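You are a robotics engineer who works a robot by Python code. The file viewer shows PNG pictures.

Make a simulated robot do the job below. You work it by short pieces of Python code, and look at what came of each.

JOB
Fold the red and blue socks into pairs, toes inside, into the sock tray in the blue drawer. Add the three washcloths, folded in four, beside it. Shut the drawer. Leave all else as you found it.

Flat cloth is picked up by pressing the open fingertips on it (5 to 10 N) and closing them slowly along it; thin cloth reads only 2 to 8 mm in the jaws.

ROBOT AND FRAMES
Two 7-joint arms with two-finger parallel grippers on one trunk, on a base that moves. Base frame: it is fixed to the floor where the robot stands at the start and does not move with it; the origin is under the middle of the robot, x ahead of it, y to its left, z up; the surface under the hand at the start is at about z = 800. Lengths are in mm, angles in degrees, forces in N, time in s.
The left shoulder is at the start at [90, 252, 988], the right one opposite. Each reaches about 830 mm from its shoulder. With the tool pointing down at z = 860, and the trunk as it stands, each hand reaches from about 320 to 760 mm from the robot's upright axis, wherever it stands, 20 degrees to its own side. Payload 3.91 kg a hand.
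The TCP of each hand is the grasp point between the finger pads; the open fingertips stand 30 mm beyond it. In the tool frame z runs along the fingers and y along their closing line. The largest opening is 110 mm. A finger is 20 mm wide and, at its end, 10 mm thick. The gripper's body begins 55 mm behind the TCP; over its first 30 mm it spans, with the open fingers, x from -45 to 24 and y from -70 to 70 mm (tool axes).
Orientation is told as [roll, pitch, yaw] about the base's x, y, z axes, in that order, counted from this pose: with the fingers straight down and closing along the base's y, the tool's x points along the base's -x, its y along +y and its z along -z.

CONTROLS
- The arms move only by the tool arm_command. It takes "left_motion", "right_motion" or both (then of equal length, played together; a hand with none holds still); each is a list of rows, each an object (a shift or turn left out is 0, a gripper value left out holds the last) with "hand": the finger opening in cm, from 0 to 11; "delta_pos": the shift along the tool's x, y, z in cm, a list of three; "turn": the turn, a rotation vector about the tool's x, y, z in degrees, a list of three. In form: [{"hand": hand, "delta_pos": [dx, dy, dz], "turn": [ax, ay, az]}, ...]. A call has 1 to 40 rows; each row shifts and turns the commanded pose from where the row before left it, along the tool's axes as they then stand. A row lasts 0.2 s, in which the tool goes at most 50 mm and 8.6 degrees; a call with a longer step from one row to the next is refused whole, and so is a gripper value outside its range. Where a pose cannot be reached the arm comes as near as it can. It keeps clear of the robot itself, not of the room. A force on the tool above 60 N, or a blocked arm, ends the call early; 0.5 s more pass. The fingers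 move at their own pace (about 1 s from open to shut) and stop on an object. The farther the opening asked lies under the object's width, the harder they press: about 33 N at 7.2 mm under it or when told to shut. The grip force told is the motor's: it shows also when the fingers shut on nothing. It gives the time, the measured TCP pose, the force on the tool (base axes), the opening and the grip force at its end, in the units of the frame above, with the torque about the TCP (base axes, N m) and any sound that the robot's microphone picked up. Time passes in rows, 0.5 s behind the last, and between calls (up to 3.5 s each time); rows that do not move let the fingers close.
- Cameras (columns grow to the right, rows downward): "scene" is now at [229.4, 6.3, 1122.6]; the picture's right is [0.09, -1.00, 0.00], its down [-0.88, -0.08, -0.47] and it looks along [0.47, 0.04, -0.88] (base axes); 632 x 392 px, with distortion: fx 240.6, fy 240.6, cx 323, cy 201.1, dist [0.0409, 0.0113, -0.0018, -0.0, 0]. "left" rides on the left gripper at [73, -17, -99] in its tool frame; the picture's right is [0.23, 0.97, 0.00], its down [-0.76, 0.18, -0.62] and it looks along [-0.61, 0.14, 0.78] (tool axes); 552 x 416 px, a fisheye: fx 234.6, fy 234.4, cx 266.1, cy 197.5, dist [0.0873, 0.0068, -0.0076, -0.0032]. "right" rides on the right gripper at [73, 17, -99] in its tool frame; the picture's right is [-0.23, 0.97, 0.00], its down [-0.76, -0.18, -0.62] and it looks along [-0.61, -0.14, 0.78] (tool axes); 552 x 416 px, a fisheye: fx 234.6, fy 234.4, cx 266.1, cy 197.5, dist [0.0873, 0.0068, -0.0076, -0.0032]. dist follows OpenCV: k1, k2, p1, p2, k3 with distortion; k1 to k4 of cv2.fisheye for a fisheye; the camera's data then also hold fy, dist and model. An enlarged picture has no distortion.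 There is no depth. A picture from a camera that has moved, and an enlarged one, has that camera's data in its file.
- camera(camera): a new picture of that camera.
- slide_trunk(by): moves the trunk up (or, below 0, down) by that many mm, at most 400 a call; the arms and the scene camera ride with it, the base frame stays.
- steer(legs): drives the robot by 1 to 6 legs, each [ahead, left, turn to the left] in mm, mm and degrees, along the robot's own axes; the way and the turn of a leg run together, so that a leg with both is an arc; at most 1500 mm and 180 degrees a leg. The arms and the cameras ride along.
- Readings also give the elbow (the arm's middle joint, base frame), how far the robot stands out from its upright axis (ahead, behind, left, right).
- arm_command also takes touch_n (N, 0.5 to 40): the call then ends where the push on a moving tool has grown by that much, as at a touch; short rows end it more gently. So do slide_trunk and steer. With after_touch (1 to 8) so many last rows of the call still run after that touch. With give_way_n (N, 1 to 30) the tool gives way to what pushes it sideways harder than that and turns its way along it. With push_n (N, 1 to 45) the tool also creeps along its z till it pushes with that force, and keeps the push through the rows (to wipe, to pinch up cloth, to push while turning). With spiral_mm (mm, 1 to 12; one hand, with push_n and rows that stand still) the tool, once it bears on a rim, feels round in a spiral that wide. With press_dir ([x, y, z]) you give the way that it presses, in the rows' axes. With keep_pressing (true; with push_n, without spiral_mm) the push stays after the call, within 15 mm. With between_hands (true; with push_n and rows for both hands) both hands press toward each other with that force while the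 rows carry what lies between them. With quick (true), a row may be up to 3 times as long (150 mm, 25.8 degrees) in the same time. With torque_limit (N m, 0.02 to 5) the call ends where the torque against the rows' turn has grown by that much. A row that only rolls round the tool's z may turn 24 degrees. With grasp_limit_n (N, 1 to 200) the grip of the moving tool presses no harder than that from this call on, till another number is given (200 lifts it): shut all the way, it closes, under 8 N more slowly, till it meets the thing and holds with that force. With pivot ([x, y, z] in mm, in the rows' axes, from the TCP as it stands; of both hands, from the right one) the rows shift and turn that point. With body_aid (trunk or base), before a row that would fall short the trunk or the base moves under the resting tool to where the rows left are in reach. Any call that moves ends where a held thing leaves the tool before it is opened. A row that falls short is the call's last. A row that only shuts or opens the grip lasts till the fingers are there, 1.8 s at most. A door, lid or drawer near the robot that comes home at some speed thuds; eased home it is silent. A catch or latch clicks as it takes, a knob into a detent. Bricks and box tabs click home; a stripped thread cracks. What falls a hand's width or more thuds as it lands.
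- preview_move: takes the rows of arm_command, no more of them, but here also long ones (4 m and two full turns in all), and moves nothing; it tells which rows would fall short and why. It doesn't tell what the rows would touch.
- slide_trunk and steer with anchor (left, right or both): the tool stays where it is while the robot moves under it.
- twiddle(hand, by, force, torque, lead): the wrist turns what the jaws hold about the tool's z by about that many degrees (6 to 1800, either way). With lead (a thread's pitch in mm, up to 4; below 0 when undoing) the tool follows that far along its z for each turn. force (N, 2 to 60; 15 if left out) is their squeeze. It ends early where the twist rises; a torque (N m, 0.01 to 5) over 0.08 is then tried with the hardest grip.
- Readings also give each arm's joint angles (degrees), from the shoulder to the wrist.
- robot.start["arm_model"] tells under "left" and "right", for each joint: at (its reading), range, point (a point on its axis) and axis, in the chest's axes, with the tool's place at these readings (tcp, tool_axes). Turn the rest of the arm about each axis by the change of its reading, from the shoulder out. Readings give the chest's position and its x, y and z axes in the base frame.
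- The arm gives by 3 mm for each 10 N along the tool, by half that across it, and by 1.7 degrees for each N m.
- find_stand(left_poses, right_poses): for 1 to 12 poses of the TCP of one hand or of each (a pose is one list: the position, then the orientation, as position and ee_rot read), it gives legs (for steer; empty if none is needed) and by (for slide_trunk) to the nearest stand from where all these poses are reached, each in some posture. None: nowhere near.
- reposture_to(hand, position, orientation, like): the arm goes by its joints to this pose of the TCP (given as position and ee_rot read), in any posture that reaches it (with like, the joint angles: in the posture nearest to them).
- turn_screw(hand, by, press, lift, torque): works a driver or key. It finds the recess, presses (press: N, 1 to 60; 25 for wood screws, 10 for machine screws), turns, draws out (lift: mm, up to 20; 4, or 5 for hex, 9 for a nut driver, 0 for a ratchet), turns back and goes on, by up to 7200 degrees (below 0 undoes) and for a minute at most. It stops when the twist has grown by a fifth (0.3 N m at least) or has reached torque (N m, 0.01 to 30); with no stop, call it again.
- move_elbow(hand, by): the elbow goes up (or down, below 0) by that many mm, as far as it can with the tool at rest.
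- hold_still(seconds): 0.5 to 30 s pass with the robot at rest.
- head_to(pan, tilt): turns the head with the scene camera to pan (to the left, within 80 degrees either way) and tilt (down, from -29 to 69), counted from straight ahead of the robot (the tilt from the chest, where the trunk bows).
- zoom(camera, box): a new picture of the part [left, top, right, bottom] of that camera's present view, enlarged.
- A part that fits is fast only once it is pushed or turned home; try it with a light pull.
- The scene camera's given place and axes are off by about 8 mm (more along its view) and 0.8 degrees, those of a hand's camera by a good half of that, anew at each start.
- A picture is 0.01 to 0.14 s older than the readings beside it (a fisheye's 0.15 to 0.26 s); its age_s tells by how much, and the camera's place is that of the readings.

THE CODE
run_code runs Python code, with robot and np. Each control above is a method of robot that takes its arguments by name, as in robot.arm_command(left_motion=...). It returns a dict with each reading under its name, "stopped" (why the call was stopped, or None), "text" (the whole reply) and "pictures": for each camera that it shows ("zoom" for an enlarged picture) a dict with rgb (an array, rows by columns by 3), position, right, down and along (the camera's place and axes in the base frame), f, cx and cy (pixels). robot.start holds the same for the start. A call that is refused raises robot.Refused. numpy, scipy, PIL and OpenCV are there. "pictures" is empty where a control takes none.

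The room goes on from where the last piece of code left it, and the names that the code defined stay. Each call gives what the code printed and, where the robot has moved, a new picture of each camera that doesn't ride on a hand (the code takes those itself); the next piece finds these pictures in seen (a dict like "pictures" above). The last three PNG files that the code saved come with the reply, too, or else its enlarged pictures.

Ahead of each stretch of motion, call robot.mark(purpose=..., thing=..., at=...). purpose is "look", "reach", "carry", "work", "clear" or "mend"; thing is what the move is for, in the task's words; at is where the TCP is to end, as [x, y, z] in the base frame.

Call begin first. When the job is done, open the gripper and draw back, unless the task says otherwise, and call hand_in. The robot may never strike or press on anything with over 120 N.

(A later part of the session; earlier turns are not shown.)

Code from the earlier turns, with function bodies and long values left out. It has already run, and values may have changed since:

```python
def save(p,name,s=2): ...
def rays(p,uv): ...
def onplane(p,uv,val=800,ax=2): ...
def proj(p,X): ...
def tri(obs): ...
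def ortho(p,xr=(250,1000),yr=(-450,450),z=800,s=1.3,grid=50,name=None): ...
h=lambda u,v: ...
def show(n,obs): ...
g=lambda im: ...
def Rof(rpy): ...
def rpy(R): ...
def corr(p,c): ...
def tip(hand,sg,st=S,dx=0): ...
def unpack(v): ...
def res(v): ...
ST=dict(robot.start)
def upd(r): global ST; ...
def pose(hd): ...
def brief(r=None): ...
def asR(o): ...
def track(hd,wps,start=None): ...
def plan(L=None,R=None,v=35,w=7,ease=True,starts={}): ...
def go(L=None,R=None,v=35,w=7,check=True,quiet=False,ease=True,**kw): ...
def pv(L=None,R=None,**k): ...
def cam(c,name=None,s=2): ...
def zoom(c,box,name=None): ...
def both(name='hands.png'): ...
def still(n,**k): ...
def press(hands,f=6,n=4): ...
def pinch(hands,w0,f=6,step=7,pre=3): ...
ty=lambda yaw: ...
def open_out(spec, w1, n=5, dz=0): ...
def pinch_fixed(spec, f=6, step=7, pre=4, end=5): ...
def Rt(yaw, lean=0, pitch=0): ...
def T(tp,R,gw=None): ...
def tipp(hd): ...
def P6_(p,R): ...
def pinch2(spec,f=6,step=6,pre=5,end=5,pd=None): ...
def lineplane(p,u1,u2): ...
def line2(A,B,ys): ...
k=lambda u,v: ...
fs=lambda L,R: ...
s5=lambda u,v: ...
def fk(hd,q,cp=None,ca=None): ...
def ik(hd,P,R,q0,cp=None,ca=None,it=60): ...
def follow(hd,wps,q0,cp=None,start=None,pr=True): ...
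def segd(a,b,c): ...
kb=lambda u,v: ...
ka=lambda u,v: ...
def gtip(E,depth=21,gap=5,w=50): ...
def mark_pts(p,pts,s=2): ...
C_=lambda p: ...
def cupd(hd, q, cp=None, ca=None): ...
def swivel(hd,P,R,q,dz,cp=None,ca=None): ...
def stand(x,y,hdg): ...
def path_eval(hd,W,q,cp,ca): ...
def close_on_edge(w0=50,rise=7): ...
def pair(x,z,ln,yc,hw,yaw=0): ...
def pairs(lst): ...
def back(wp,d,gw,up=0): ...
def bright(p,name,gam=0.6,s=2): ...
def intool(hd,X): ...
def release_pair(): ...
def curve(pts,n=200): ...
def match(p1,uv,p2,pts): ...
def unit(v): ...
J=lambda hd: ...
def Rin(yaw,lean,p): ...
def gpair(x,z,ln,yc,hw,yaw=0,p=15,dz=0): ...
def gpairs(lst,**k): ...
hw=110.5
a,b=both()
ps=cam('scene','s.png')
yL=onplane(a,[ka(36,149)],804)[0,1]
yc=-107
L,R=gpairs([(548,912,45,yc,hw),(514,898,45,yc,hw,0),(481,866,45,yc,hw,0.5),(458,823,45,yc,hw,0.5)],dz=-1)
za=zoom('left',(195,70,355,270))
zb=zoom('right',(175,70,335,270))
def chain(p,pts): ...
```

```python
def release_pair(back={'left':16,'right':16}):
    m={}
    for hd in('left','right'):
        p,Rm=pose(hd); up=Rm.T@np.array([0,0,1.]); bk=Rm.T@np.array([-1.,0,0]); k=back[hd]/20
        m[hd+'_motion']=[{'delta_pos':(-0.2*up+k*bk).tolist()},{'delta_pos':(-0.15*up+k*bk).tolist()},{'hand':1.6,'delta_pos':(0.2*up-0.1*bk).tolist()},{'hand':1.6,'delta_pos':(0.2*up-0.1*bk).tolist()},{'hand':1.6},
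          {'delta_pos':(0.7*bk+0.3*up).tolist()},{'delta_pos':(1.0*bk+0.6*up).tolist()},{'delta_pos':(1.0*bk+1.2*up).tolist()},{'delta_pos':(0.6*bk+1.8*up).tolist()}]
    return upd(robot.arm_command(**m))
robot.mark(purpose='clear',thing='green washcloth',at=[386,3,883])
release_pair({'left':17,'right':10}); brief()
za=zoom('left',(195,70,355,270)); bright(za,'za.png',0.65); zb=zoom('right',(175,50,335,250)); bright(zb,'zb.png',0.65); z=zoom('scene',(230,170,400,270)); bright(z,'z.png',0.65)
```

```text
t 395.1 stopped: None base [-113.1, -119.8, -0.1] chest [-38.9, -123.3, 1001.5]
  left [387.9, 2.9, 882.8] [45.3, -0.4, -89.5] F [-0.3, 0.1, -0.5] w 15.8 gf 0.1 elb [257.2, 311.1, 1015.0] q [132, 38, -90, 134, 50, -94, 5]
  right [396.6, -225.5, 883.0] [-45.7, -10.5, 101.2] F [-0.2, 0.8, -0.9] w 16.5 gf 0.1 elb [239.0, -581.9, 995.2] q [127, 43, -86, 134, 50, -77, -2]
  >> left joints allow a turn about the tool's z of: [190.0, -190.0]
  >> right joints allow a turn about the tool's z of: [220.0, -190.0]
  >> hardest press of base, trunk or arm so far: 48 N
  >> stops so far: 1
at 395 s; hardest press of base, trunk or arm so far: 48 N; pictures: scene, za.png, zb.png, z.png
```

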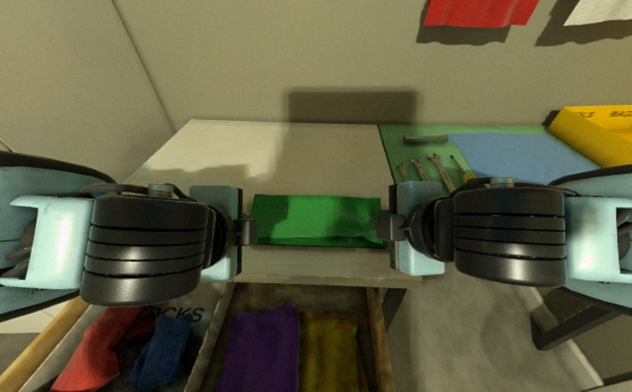

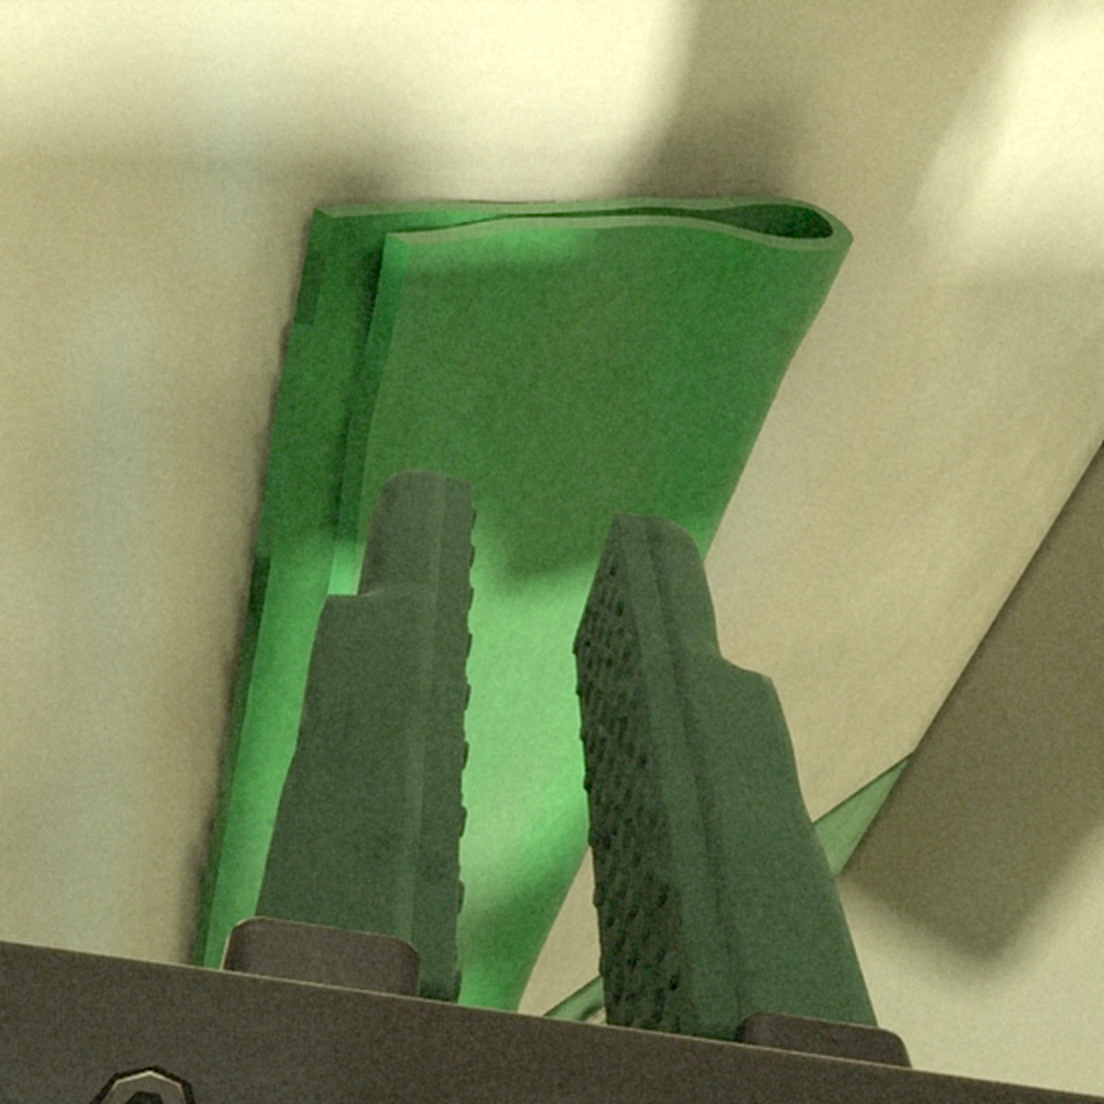

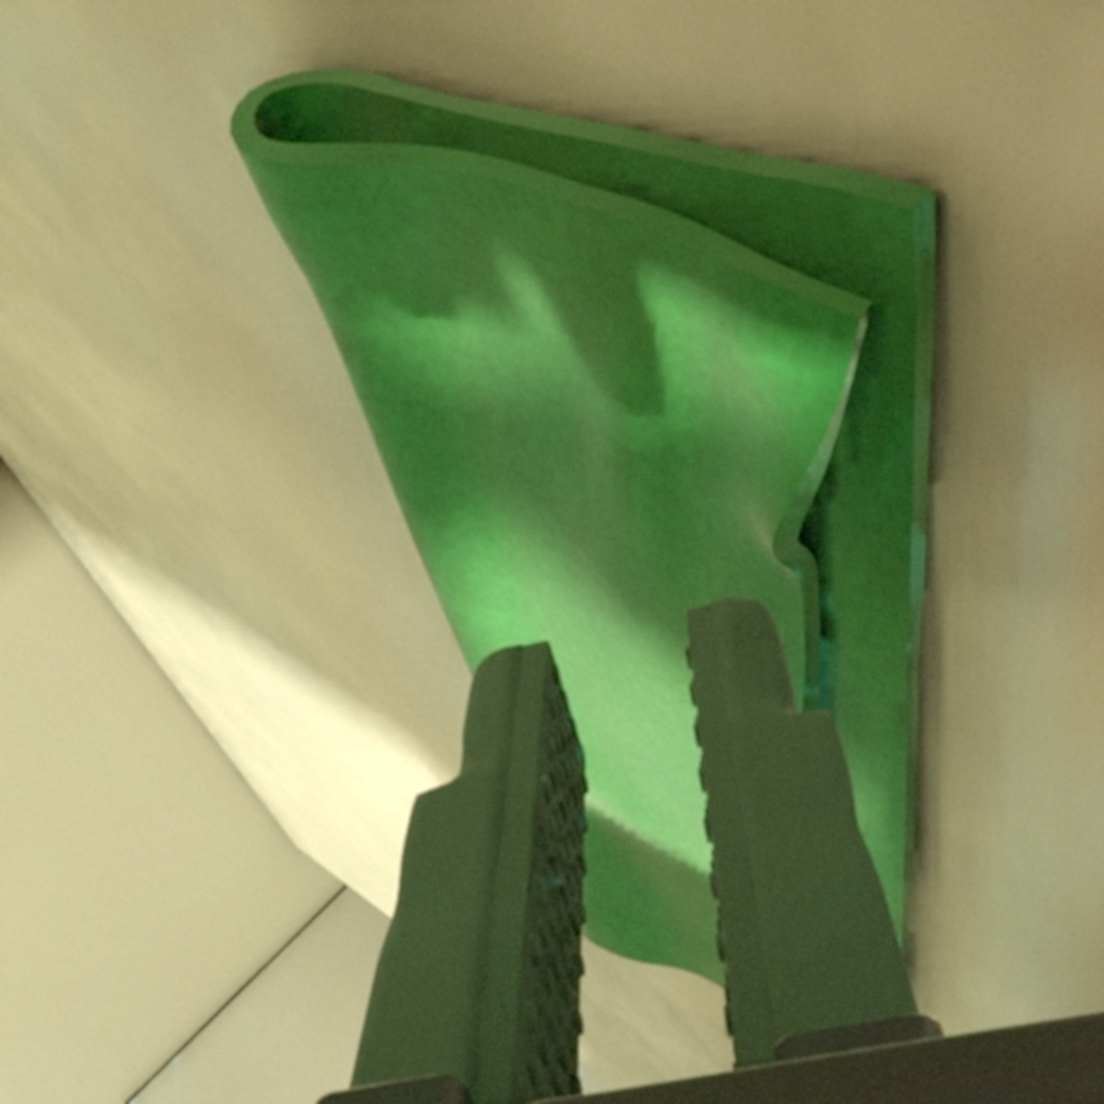

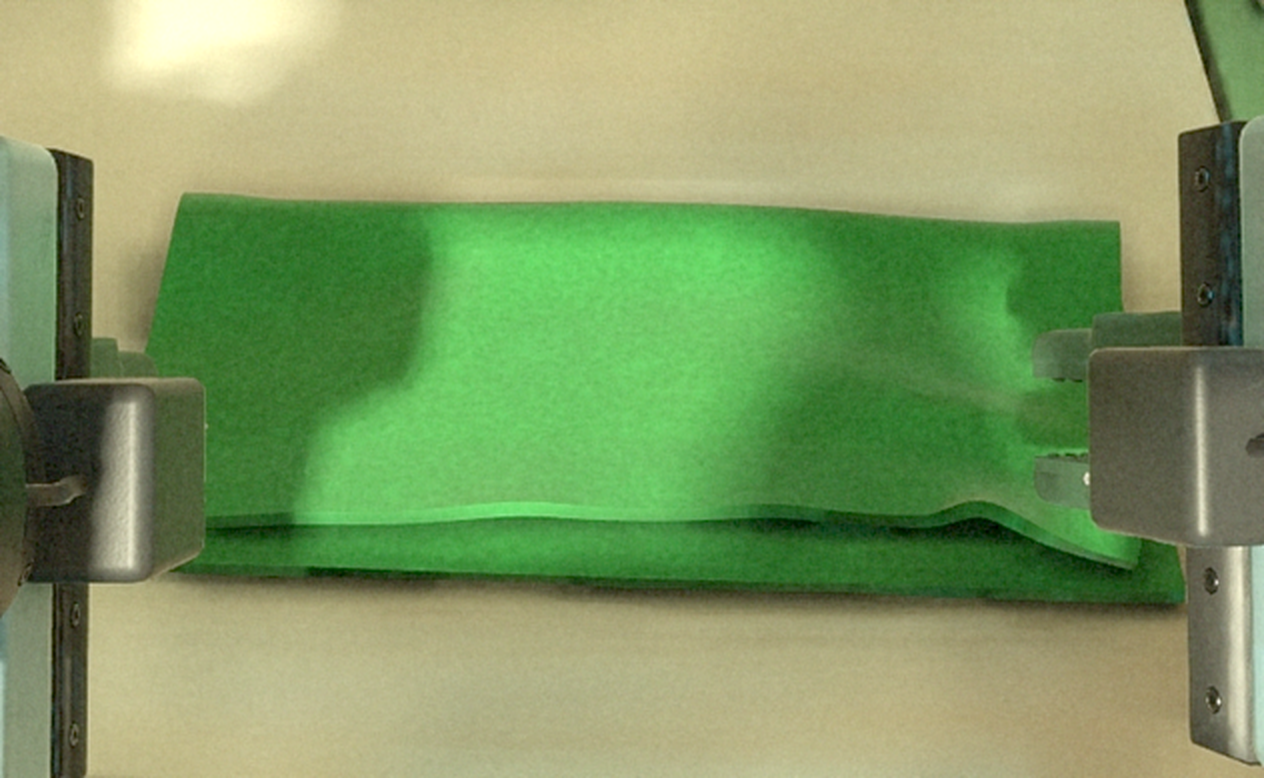

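```python
robot.mark(purpose='reach',thing='green washcloth',at=[485,-115,838])
L=[T([450,-40,880],Rt(-50,-22),50),T([486,-115,850],Rt(-2),86)]
R=[T([410,-330,890],Rin(90,45,10),16),T([390,-440,925],Rin(90,45,5),30)]
go(L,R)
a=cam('left'); ortho(a,(380,600),(-280,50),808,2.2,20,'o1.png'); z=zoom('scene',(230,160,400,270)); bright(z,'z.png',0.6)
```

```text
t 398.8 stopped: None base [-113.0, -119.8, -0.1] chest [-38.6, -123.1, 1000.6]
  left [486.5, -114.8, 879.7] [0.4, 0.2, -1.8] F [-0.3, -0.1, -0.3] w 85.8 gf 0.2 elb [310.1, 133.0, 1029.8] q [133, 6, -86, 65, 94, -98, 58]
  right [369.4, -442.3, 945.3] [-45.5, -4.0, 93.8] F [-0.3, 0.4, -0.7] w 30.4 gf 0.1 elb [53.9, -699.9, 1004.8] q [133, 81, -77, 138, 70, -73, -32]
  >> left joints allow a turn about the tool's z of: [230.0, -110.0]
  >> right joints allow a turn about the tool's z of: [200.0, -140.0]
  >> hardest press of base, trunk or arm so far: 48 N
  >> stops so far: 1
at 399 s; hardest press of base, trunk or arm so far: 48 N; pictures: scene, o1.png, z.png
```

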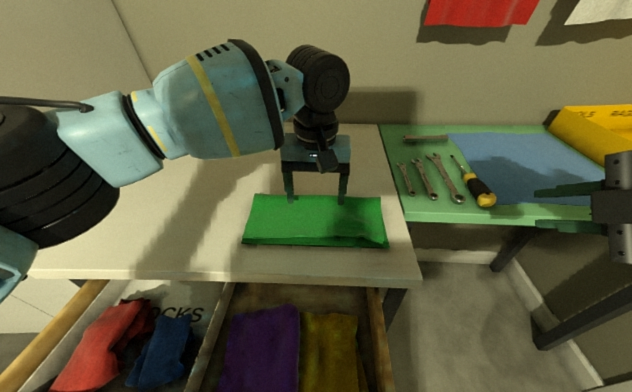

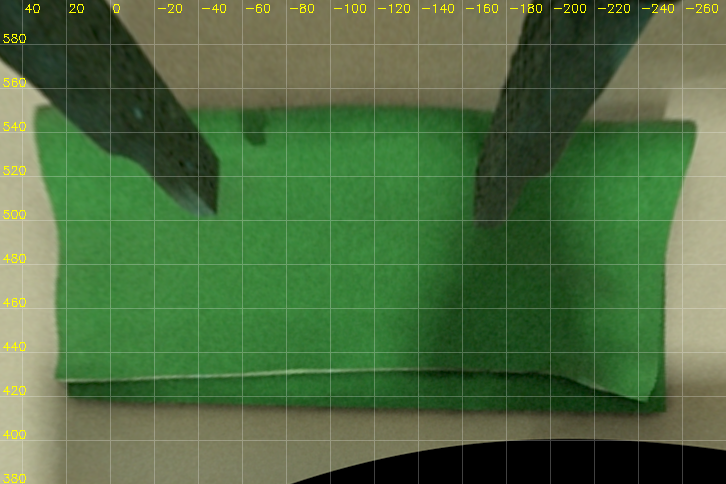

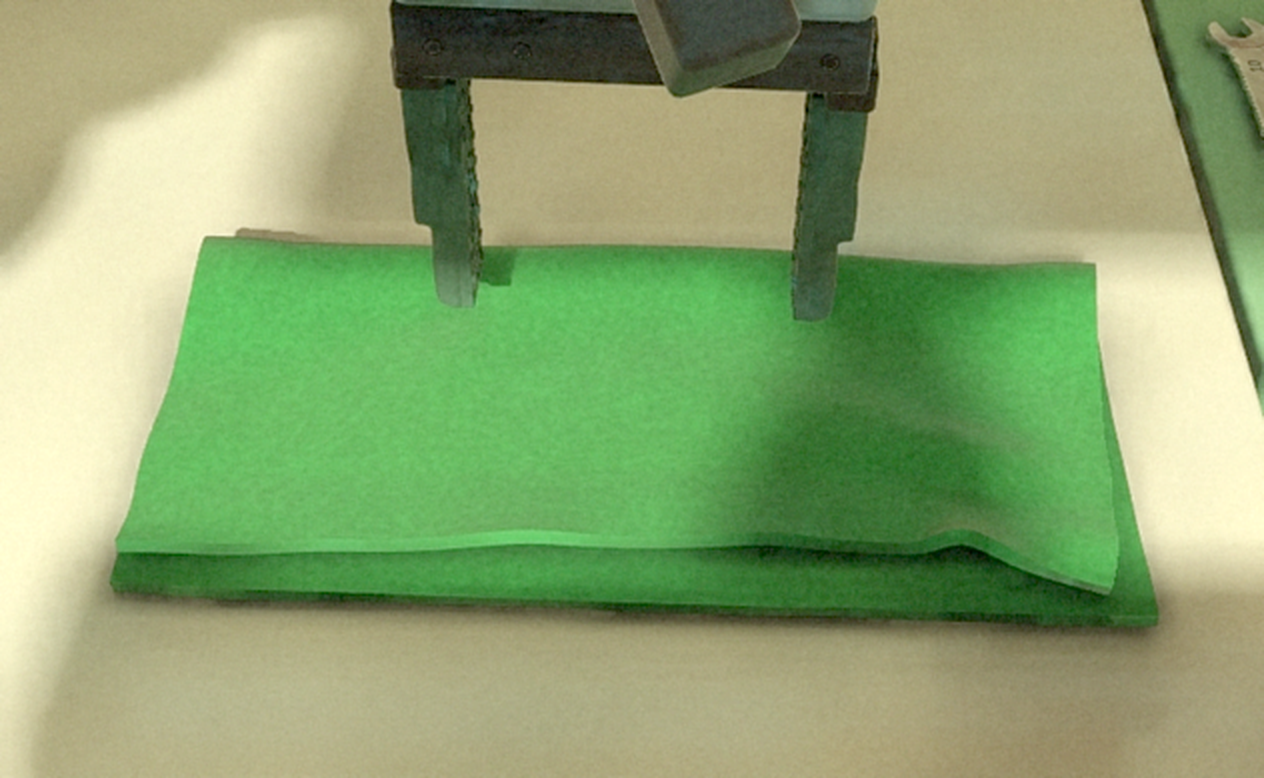

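```python
go(L=[T([481,-114.5,812],Rt(-1.5),90)],v=15,quiet=True)
r=pinch2({'left':0},f=7,step=6,pre=5); brief()
a=cam('left','l.png')
robot.mark(purpose='work',thing='green washcloth',at=[465,-110,945])
if ST['left_grip_width']>7:
    go(L=[T([478,-114,862],Rt(-1.5),None),T([462,-110,918],Rt(-2),None)],v=[15,20])
a=cam('left','l2.png'); z=zoom('scene',(240,110,400,260)); bright(z,'z.png',0.6)
```

```text
t 407.2 stopped: None base [-113.0, -119.8, -0.1] chest [-39.1, -123.2, 1000.7]
  left [480.5, -115.0, 837.9] [-0.4, -0.4, -1.7] F [-0.7, -1.1, 6.7] w 11.7 gf 33.2 elb [312.0, 144.0, 1003.9] q [129, 8, -87, 70, 91, -94, 61]
  right [368.7, -442.6, 945.6] [-45.5, -4.0, 93.8] F [-0.3, 0.5, -0.7] w 30.4 gf 0.1 elb [53.9, -699.9, 1004.8] q [133, 81, -77, 138, 70, -73, -32]
  >> left_mean force: [-0.41, -0.15, 6.58]
  >> right_mean force: [-0.27, 0.48, -0.7]
  >> left joints allow a turn about the tool's z of: [230.0, -110.0]
  >> hardest press of base, trunk or arm so far: 48 N
  >> stops so far: 1
t 409.3 stopped: None base [-113.0, -119.8, -0.1] chest [-38.7, -123.1, 1000.9]
  left [463.1, -110.4, 944.0] [0.4, 0.3, -1.8] F [-0.3, -0.3, -0.7] w 11.7 gf 32.7 elb [304.1, 142.0, 1060.2] q [138, 8, -82, 69, 98, -104, 62]
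  right [369.2, -442.5, 945.3] [-45.4, -4.0, 93.8] F [-0.3, 0.7, -0.8] w 30.4 gf 0.1 elb [53.9, -699.9, 1004.8] q [133, 81, -77, 138, 70, -73, -32]
  >> left joints allow a turn about the tool's z of: [230.0, -110.0]
  >> hardest press of base, trunk or arm so far: 48 N
  >> stops so far: 1
at 410 s; hardest press of base, trunk or arm so far: 48 N; pictures: scene, l.png, l2.png, z.png
```

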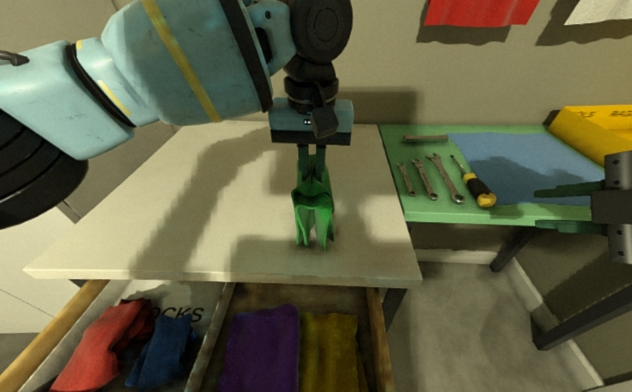

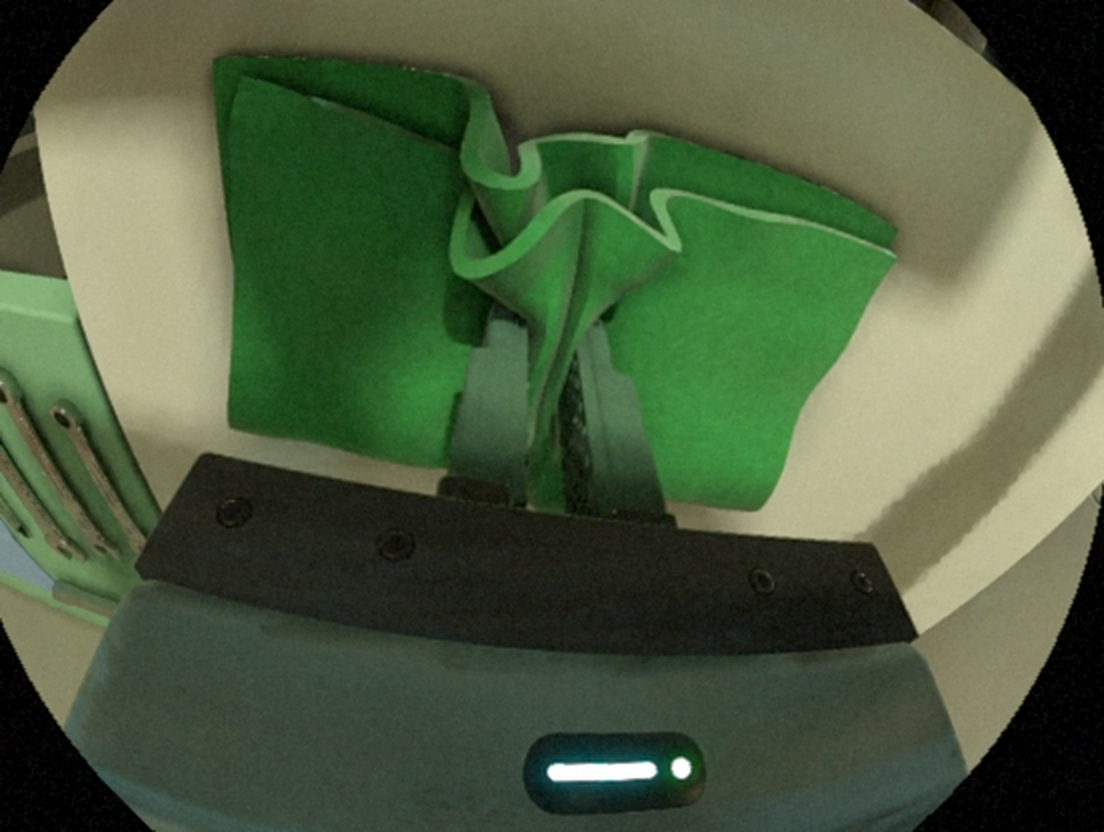

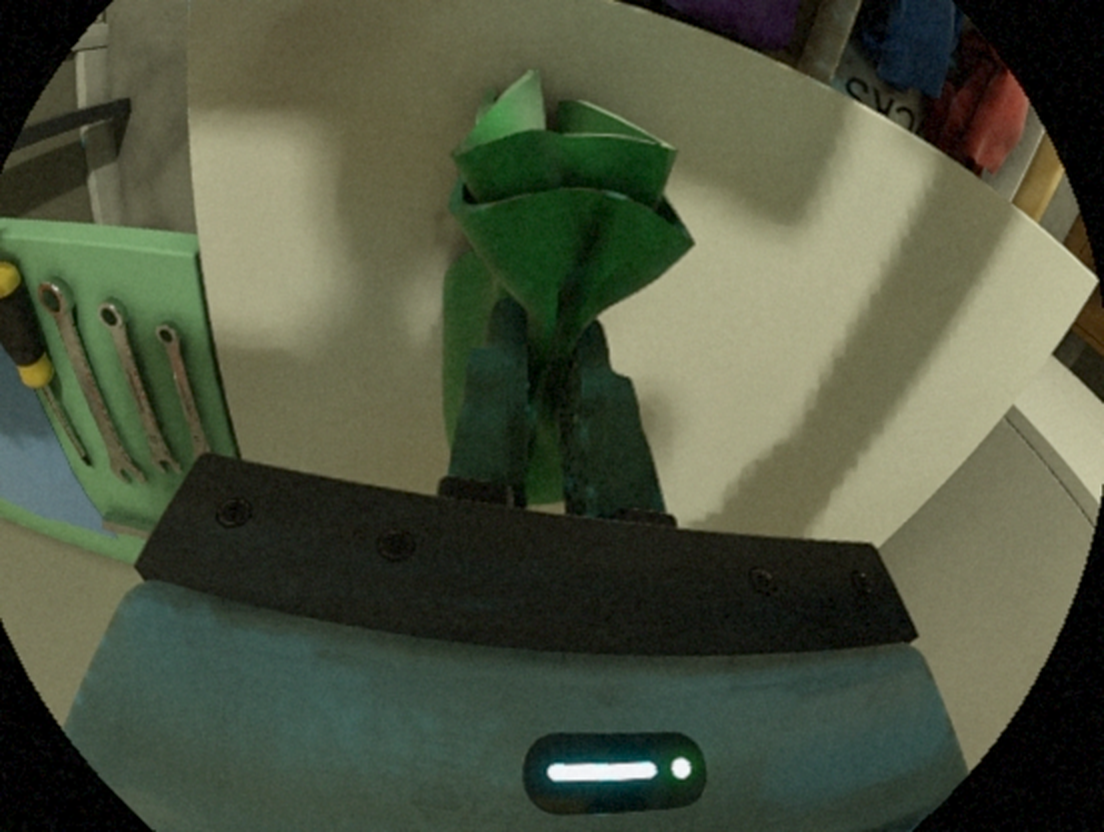

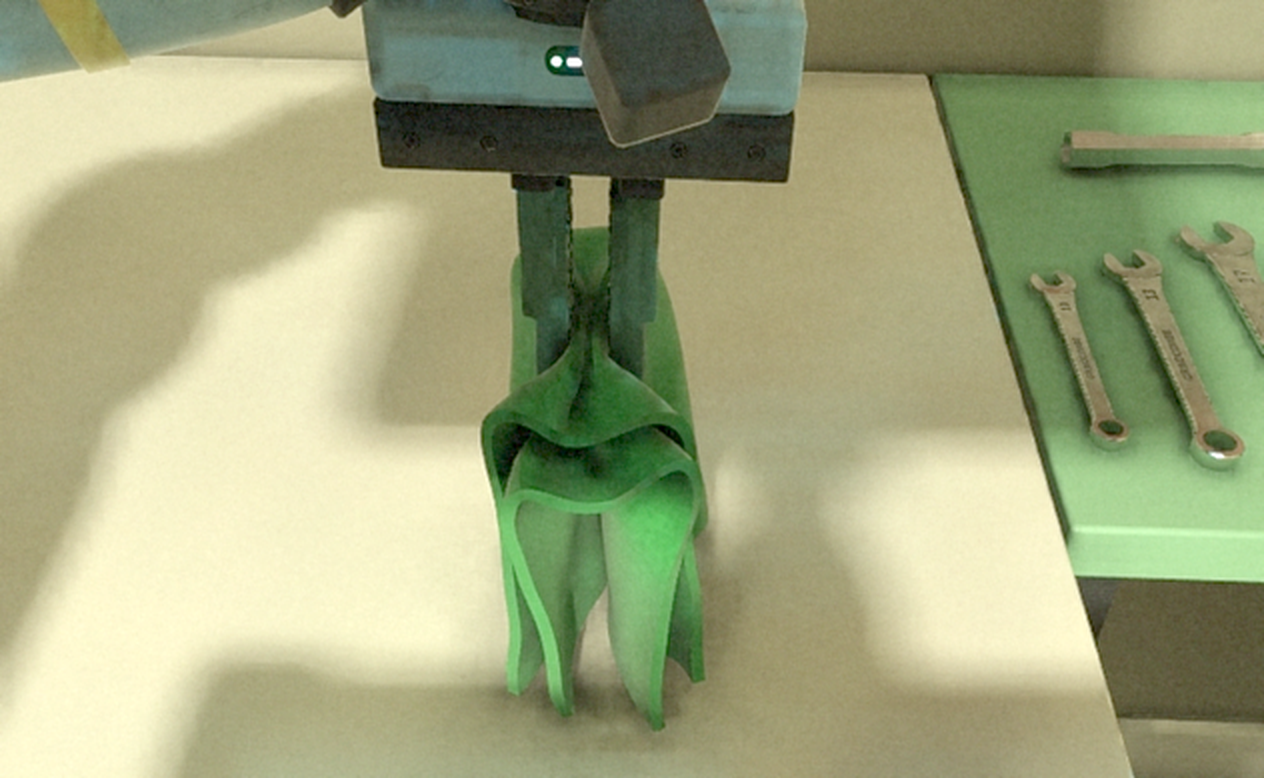

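```python
path=[T([370,-100,920],Rt(-2,3),None),T([276,-94,890],Rt(-2,8),None),T([268,-98,828],Rt(-2,14),None),T([268,-88,812],Rt(-2,19),None),T([268,-55,788],Rt(-2,26),None),T([268,-20,760],Rt(-2,33),None),T([268,8,733],Rt(-2,38),None)]
pv(L=path)
robot.mark(purpose='carry',thing='green washcloth',at=[268,26,757])
r=go(L=path,v=[22,22,18,12,14,14,12])
a=cam('left'); bright(a,'l.png',0.6); z=zoom('scene',(180,280,390,392)); bright(z,'z.png',0.6); z0=zoom('left',(170,20,390,240)); bright(z0,'z0.png',0.6)
```

```text
13 rows: every row is in reach
t 416.5 stopped: None base [-113.0, -119.8, -0.1] chest [-38.7, -123.1, 1001.0]
  left [269.1, 27.1, 756.5] [-37.9, 0.2, -2.2] F [-0.5, -0.5, -0.3] w 11.0 gf 31.4 elb [133.1, 418.0, 925.9] q [102, 65, -81, 134, 92, -54, 60]
  right [369.2, -442.6, 945.4] [-45.4, -4.0, 93.8] F [-0.4, 0.7, -0.6] w 30.4 gf 0.1 elb [53.9, -699.9, 1004.8] q [133, 81, -77, 138, 70, -73, -32]
  >> left joints allow a turn about the tool's z of: [230.0, -110.0]
  >> hardest press of base, trunk or arm so far: 48 N
  >> stops so far: 1
at 417 s; hardest press of base, trunk or arm so far: 48 N; pictures: scene, l.png, z.png, z0.png
```

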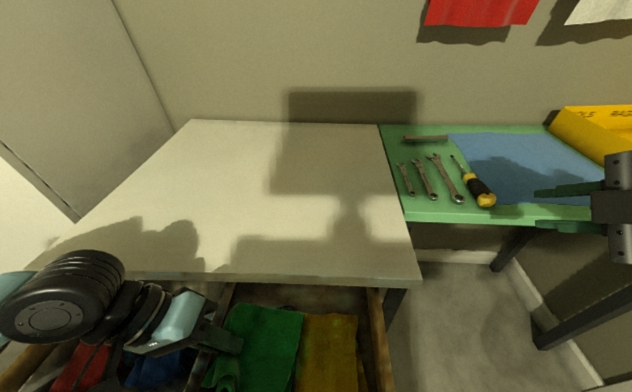

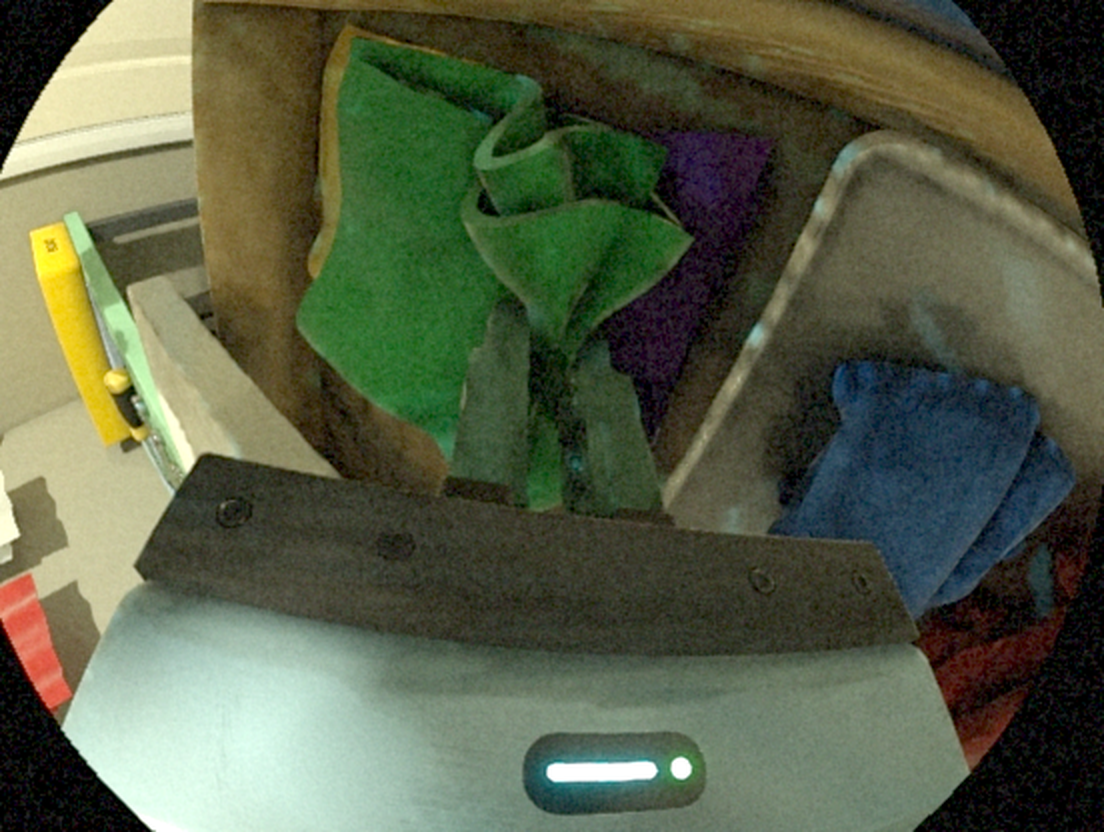

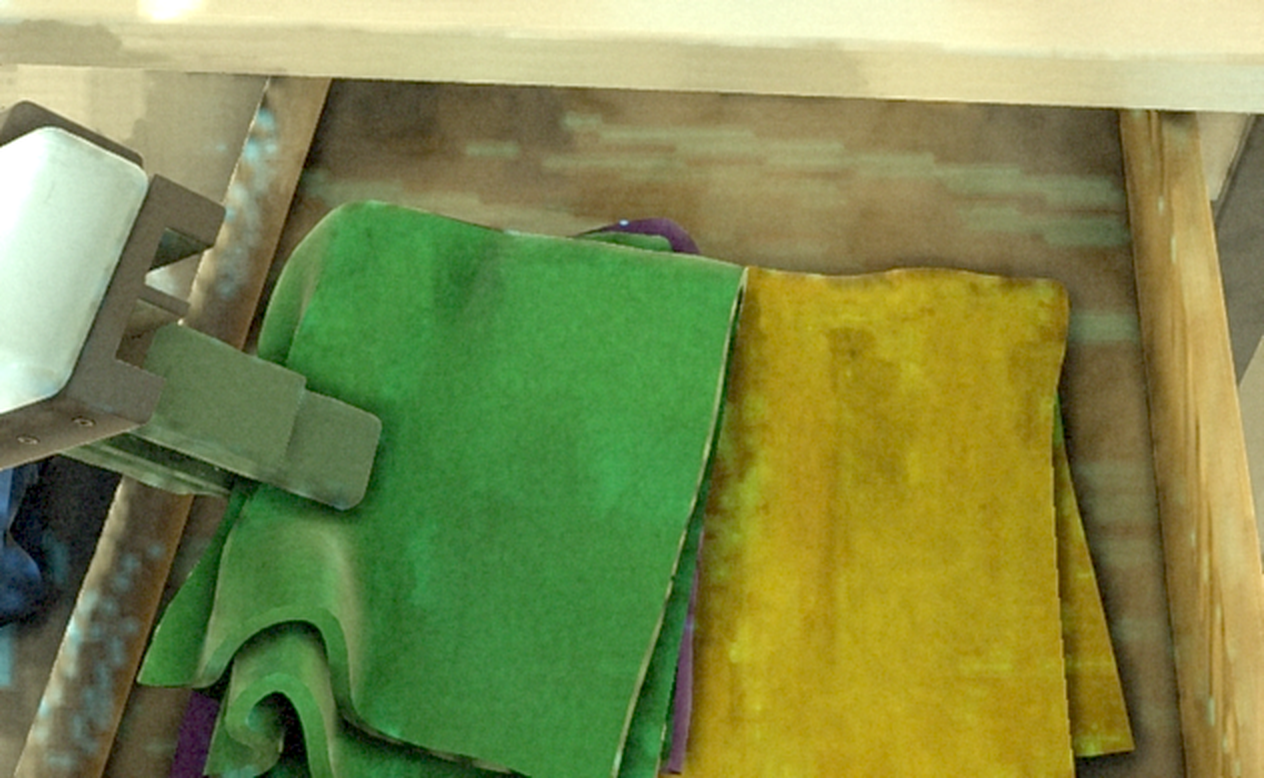

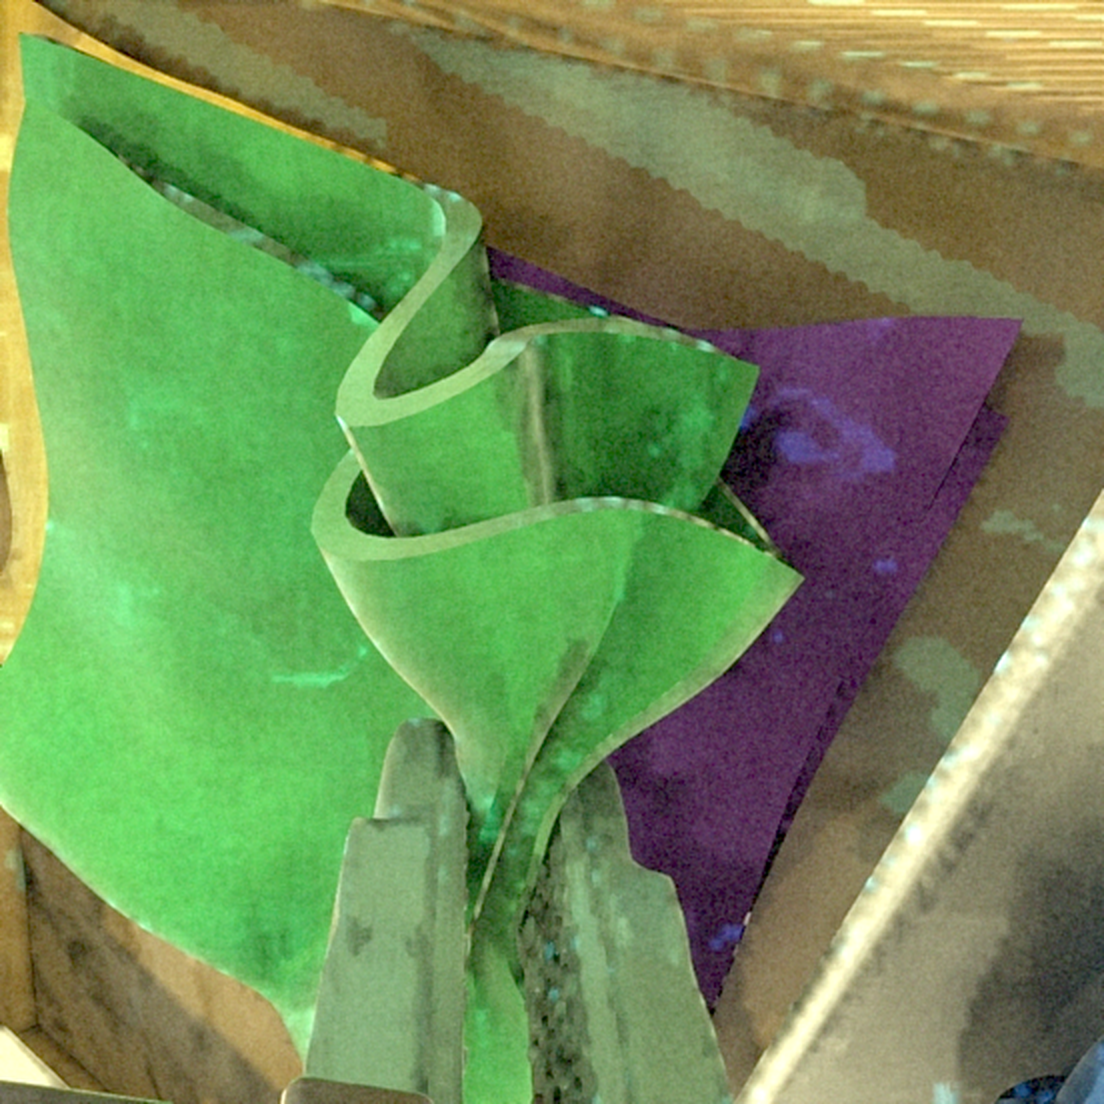

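```python
robot.mark(purpose='clear',thing='green washcloth',at=[269,95,850])
p,Rm=pose('left'); up=Rm.T@np.array([0,0,1.]); lf=Rm.T@np.array([0,1.,0])
rows=[{'delta_pos':(-0.5*up+0.4*lf).tolist()},{'hand':2.2,'delta_pos':(0.2*lf).tolist()},{'hand':3.4,'delta_pos':(0.3*up+0.2*lf).tolist()},{'hand':3.4},
      {'delta_pos':(0.8*lf+0.6*up).tolist()},{'delta_pos':(1.1*lf+1.0*up).tolist()},{'delta_pos':(1.3*lf+1.5*up).tolist()},{'delta_pos':(1.3*lf+2.2*up).tolist()},{'delta_pos':(1.0*lf+2.4*up).tolist()},{'delta_pos':(0.6*lf+2.0*up).tolist()}]
upd(robot.arm_command(left_motion=rows)); brief()
a=cam('left'); bright(a,'l.png',0.6); z=zoom('scene',(180,280,390,392)); bright(z,'z.png',0.6); z0=zoom('left',(150,20,370,240)); bright(z0,'z0.png',0.6)
```

```text
t 419.4 stopped: None base [-113.1, -119.8, -0.1] chest [-38.8, -123.1, 1001.0]
  left [267.8, 95.8, 851.3] [-37.9, 0.0, -2.2] F [-0.3, -0.2, -0.5] w 34.3 gf 0.0 elb [75.0, 448.1, 971.1] q [110, 78, -69, 134, 114, -65, 49]
  right [369.1, -442.6, 945.3] [-45.4, -4.0, 93.8] F [-0.4, 0.7, -0.6] w 30.4 gf 0.0 elb [53.9, -699.9, 1004.8] q [133, 81, -77, 138, 70, -73, -32]
  >> left joints allow a turn about the tool's z of: [220.0, -120.0]
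  >> hardest press of base, trunk or arm so far: 48 N
  >> stops so far: 1
at 419 s; hardest press of base, trunk or arm so far: 48 N; pictures: scene, l.png, z.png, z0.png
```

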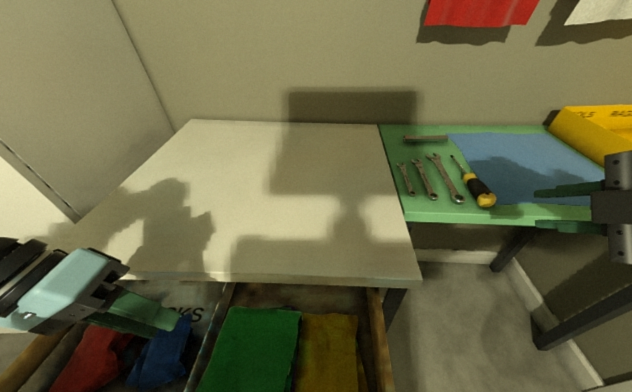

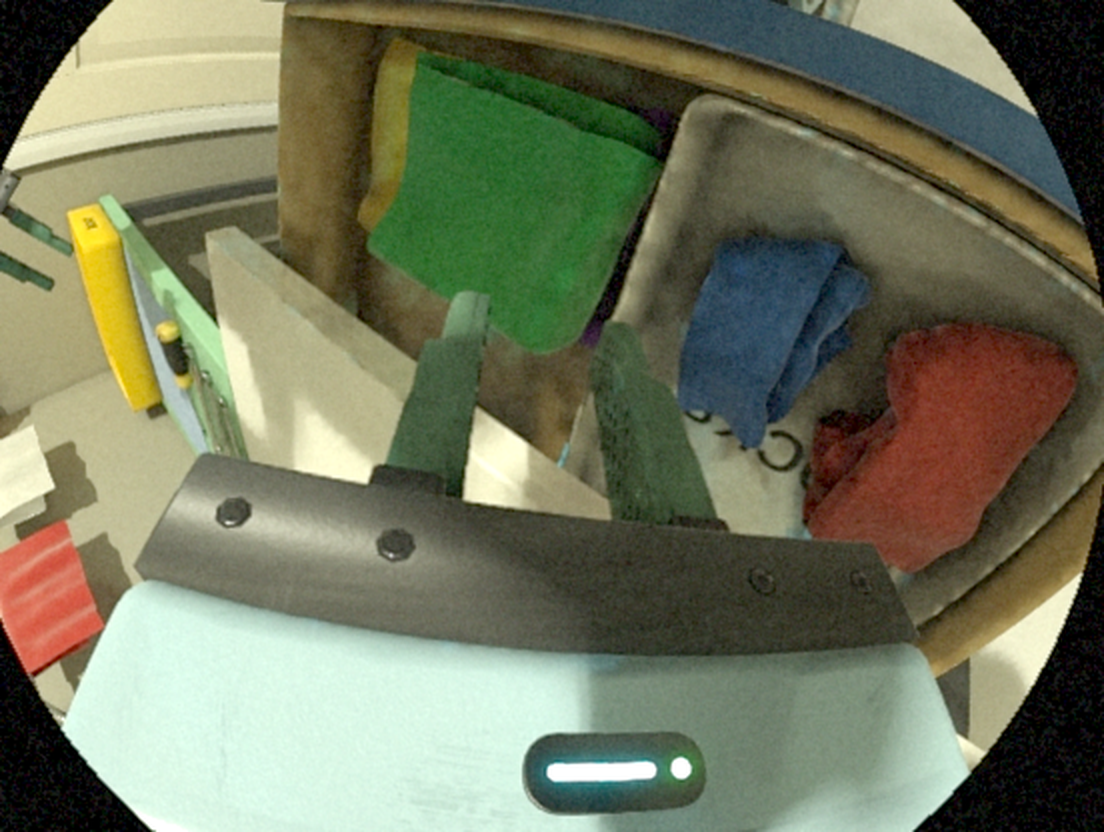

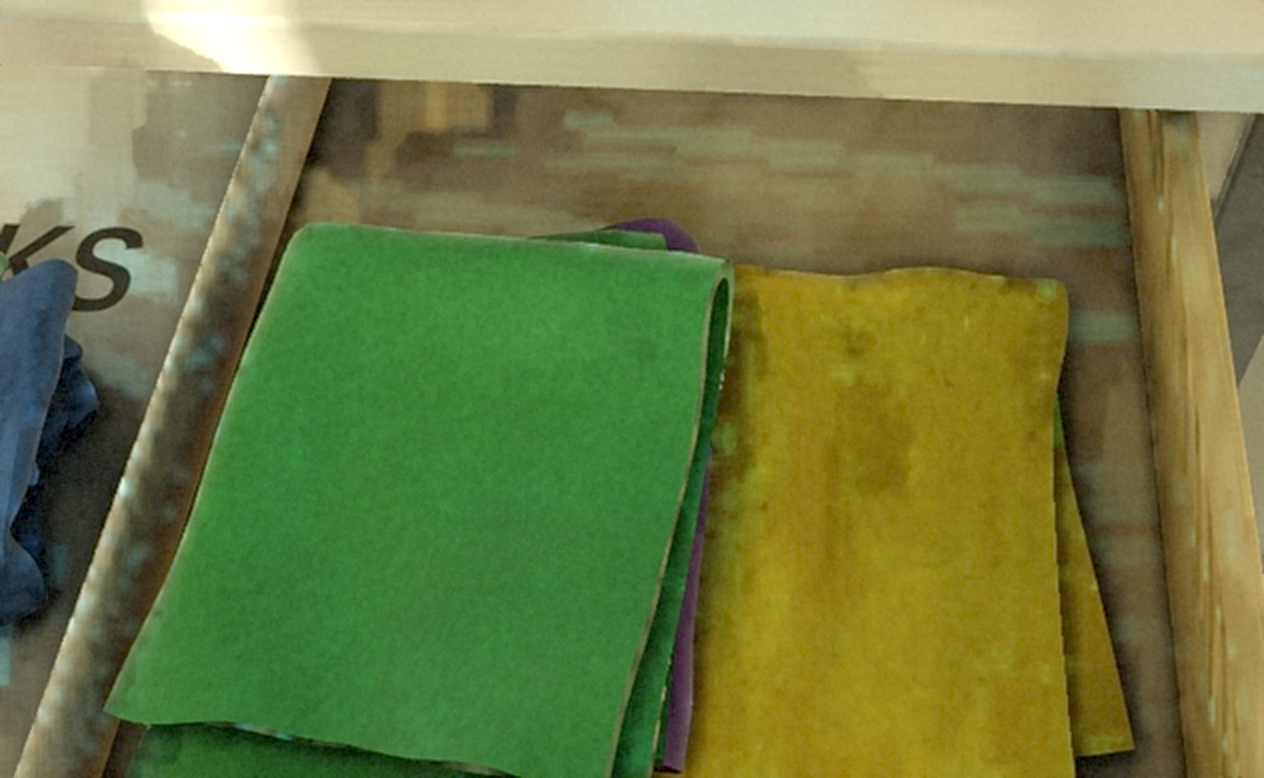

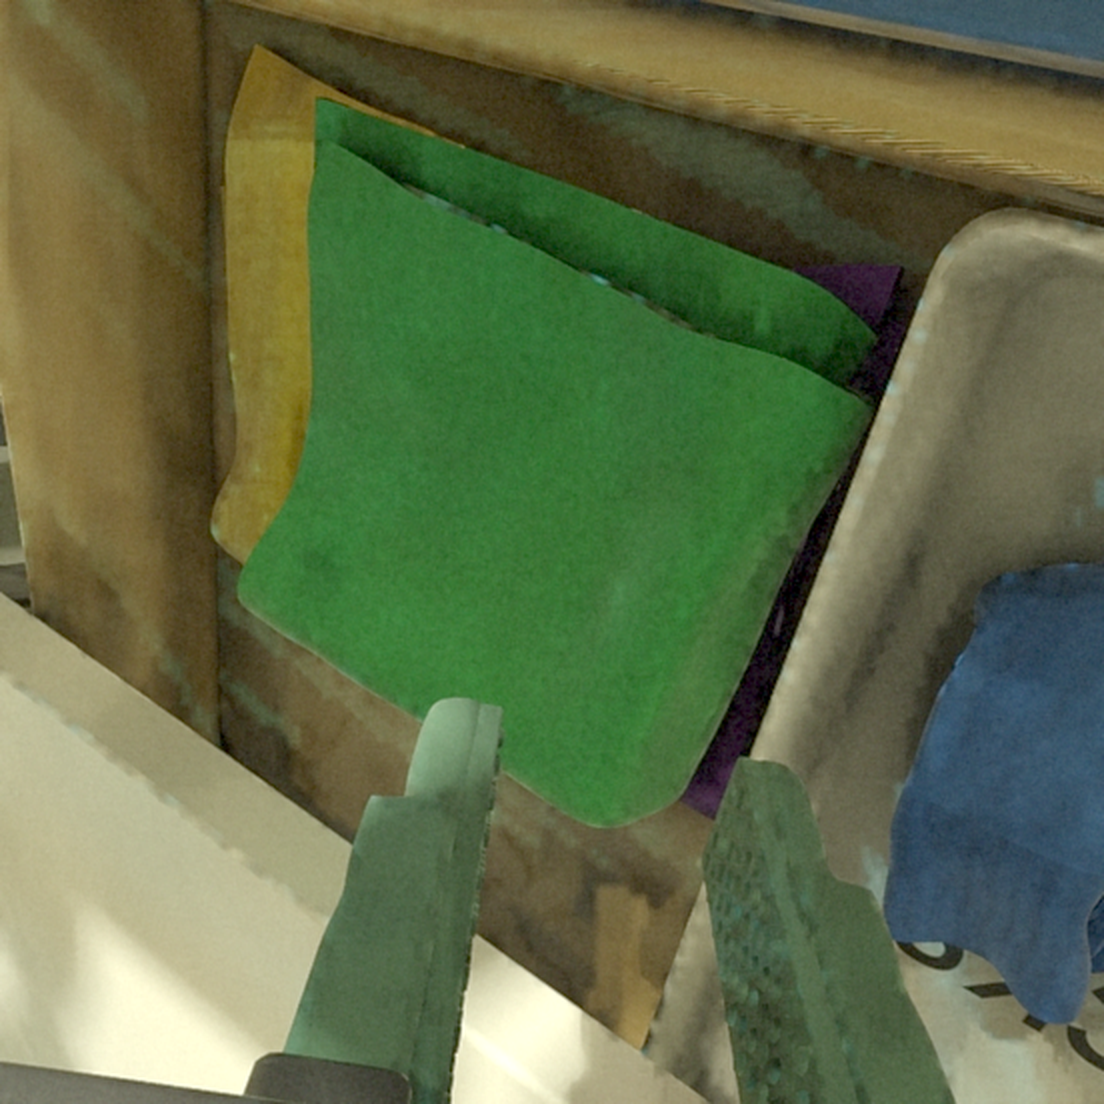

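```python
for nm,u1,u2 in(('far free',(724,264),(241,596)),('far fold',(312,226),(604,826)),('near fold',(106,711),(872,405))):
    X,e=tri([(z,h(*u1)),(z0,h(*u2))]); print(nm,X.round(),np.round(e,1))
# table's lower front edge: right end corner seen by scene and left cams
ps=cam('scene','s.png')
zt=zoom('scene',(370,262,440,305)); bright(zt,'zt.png',0.6)
zl=zoom('left',(90,100,170,180)); bright(zl,'zl.png',0.6)
```

```text
far free [309. -94. 764.] [3.8 3.3]
far fold [332.  30. 739.] [6.3 6.3]
near fold [220.  57. 713.] [5.4 5.6]
at 419 s; hardest press of base, trunk or arm so far: 48 N; pictures: s.png, zt.png, zl.png
```

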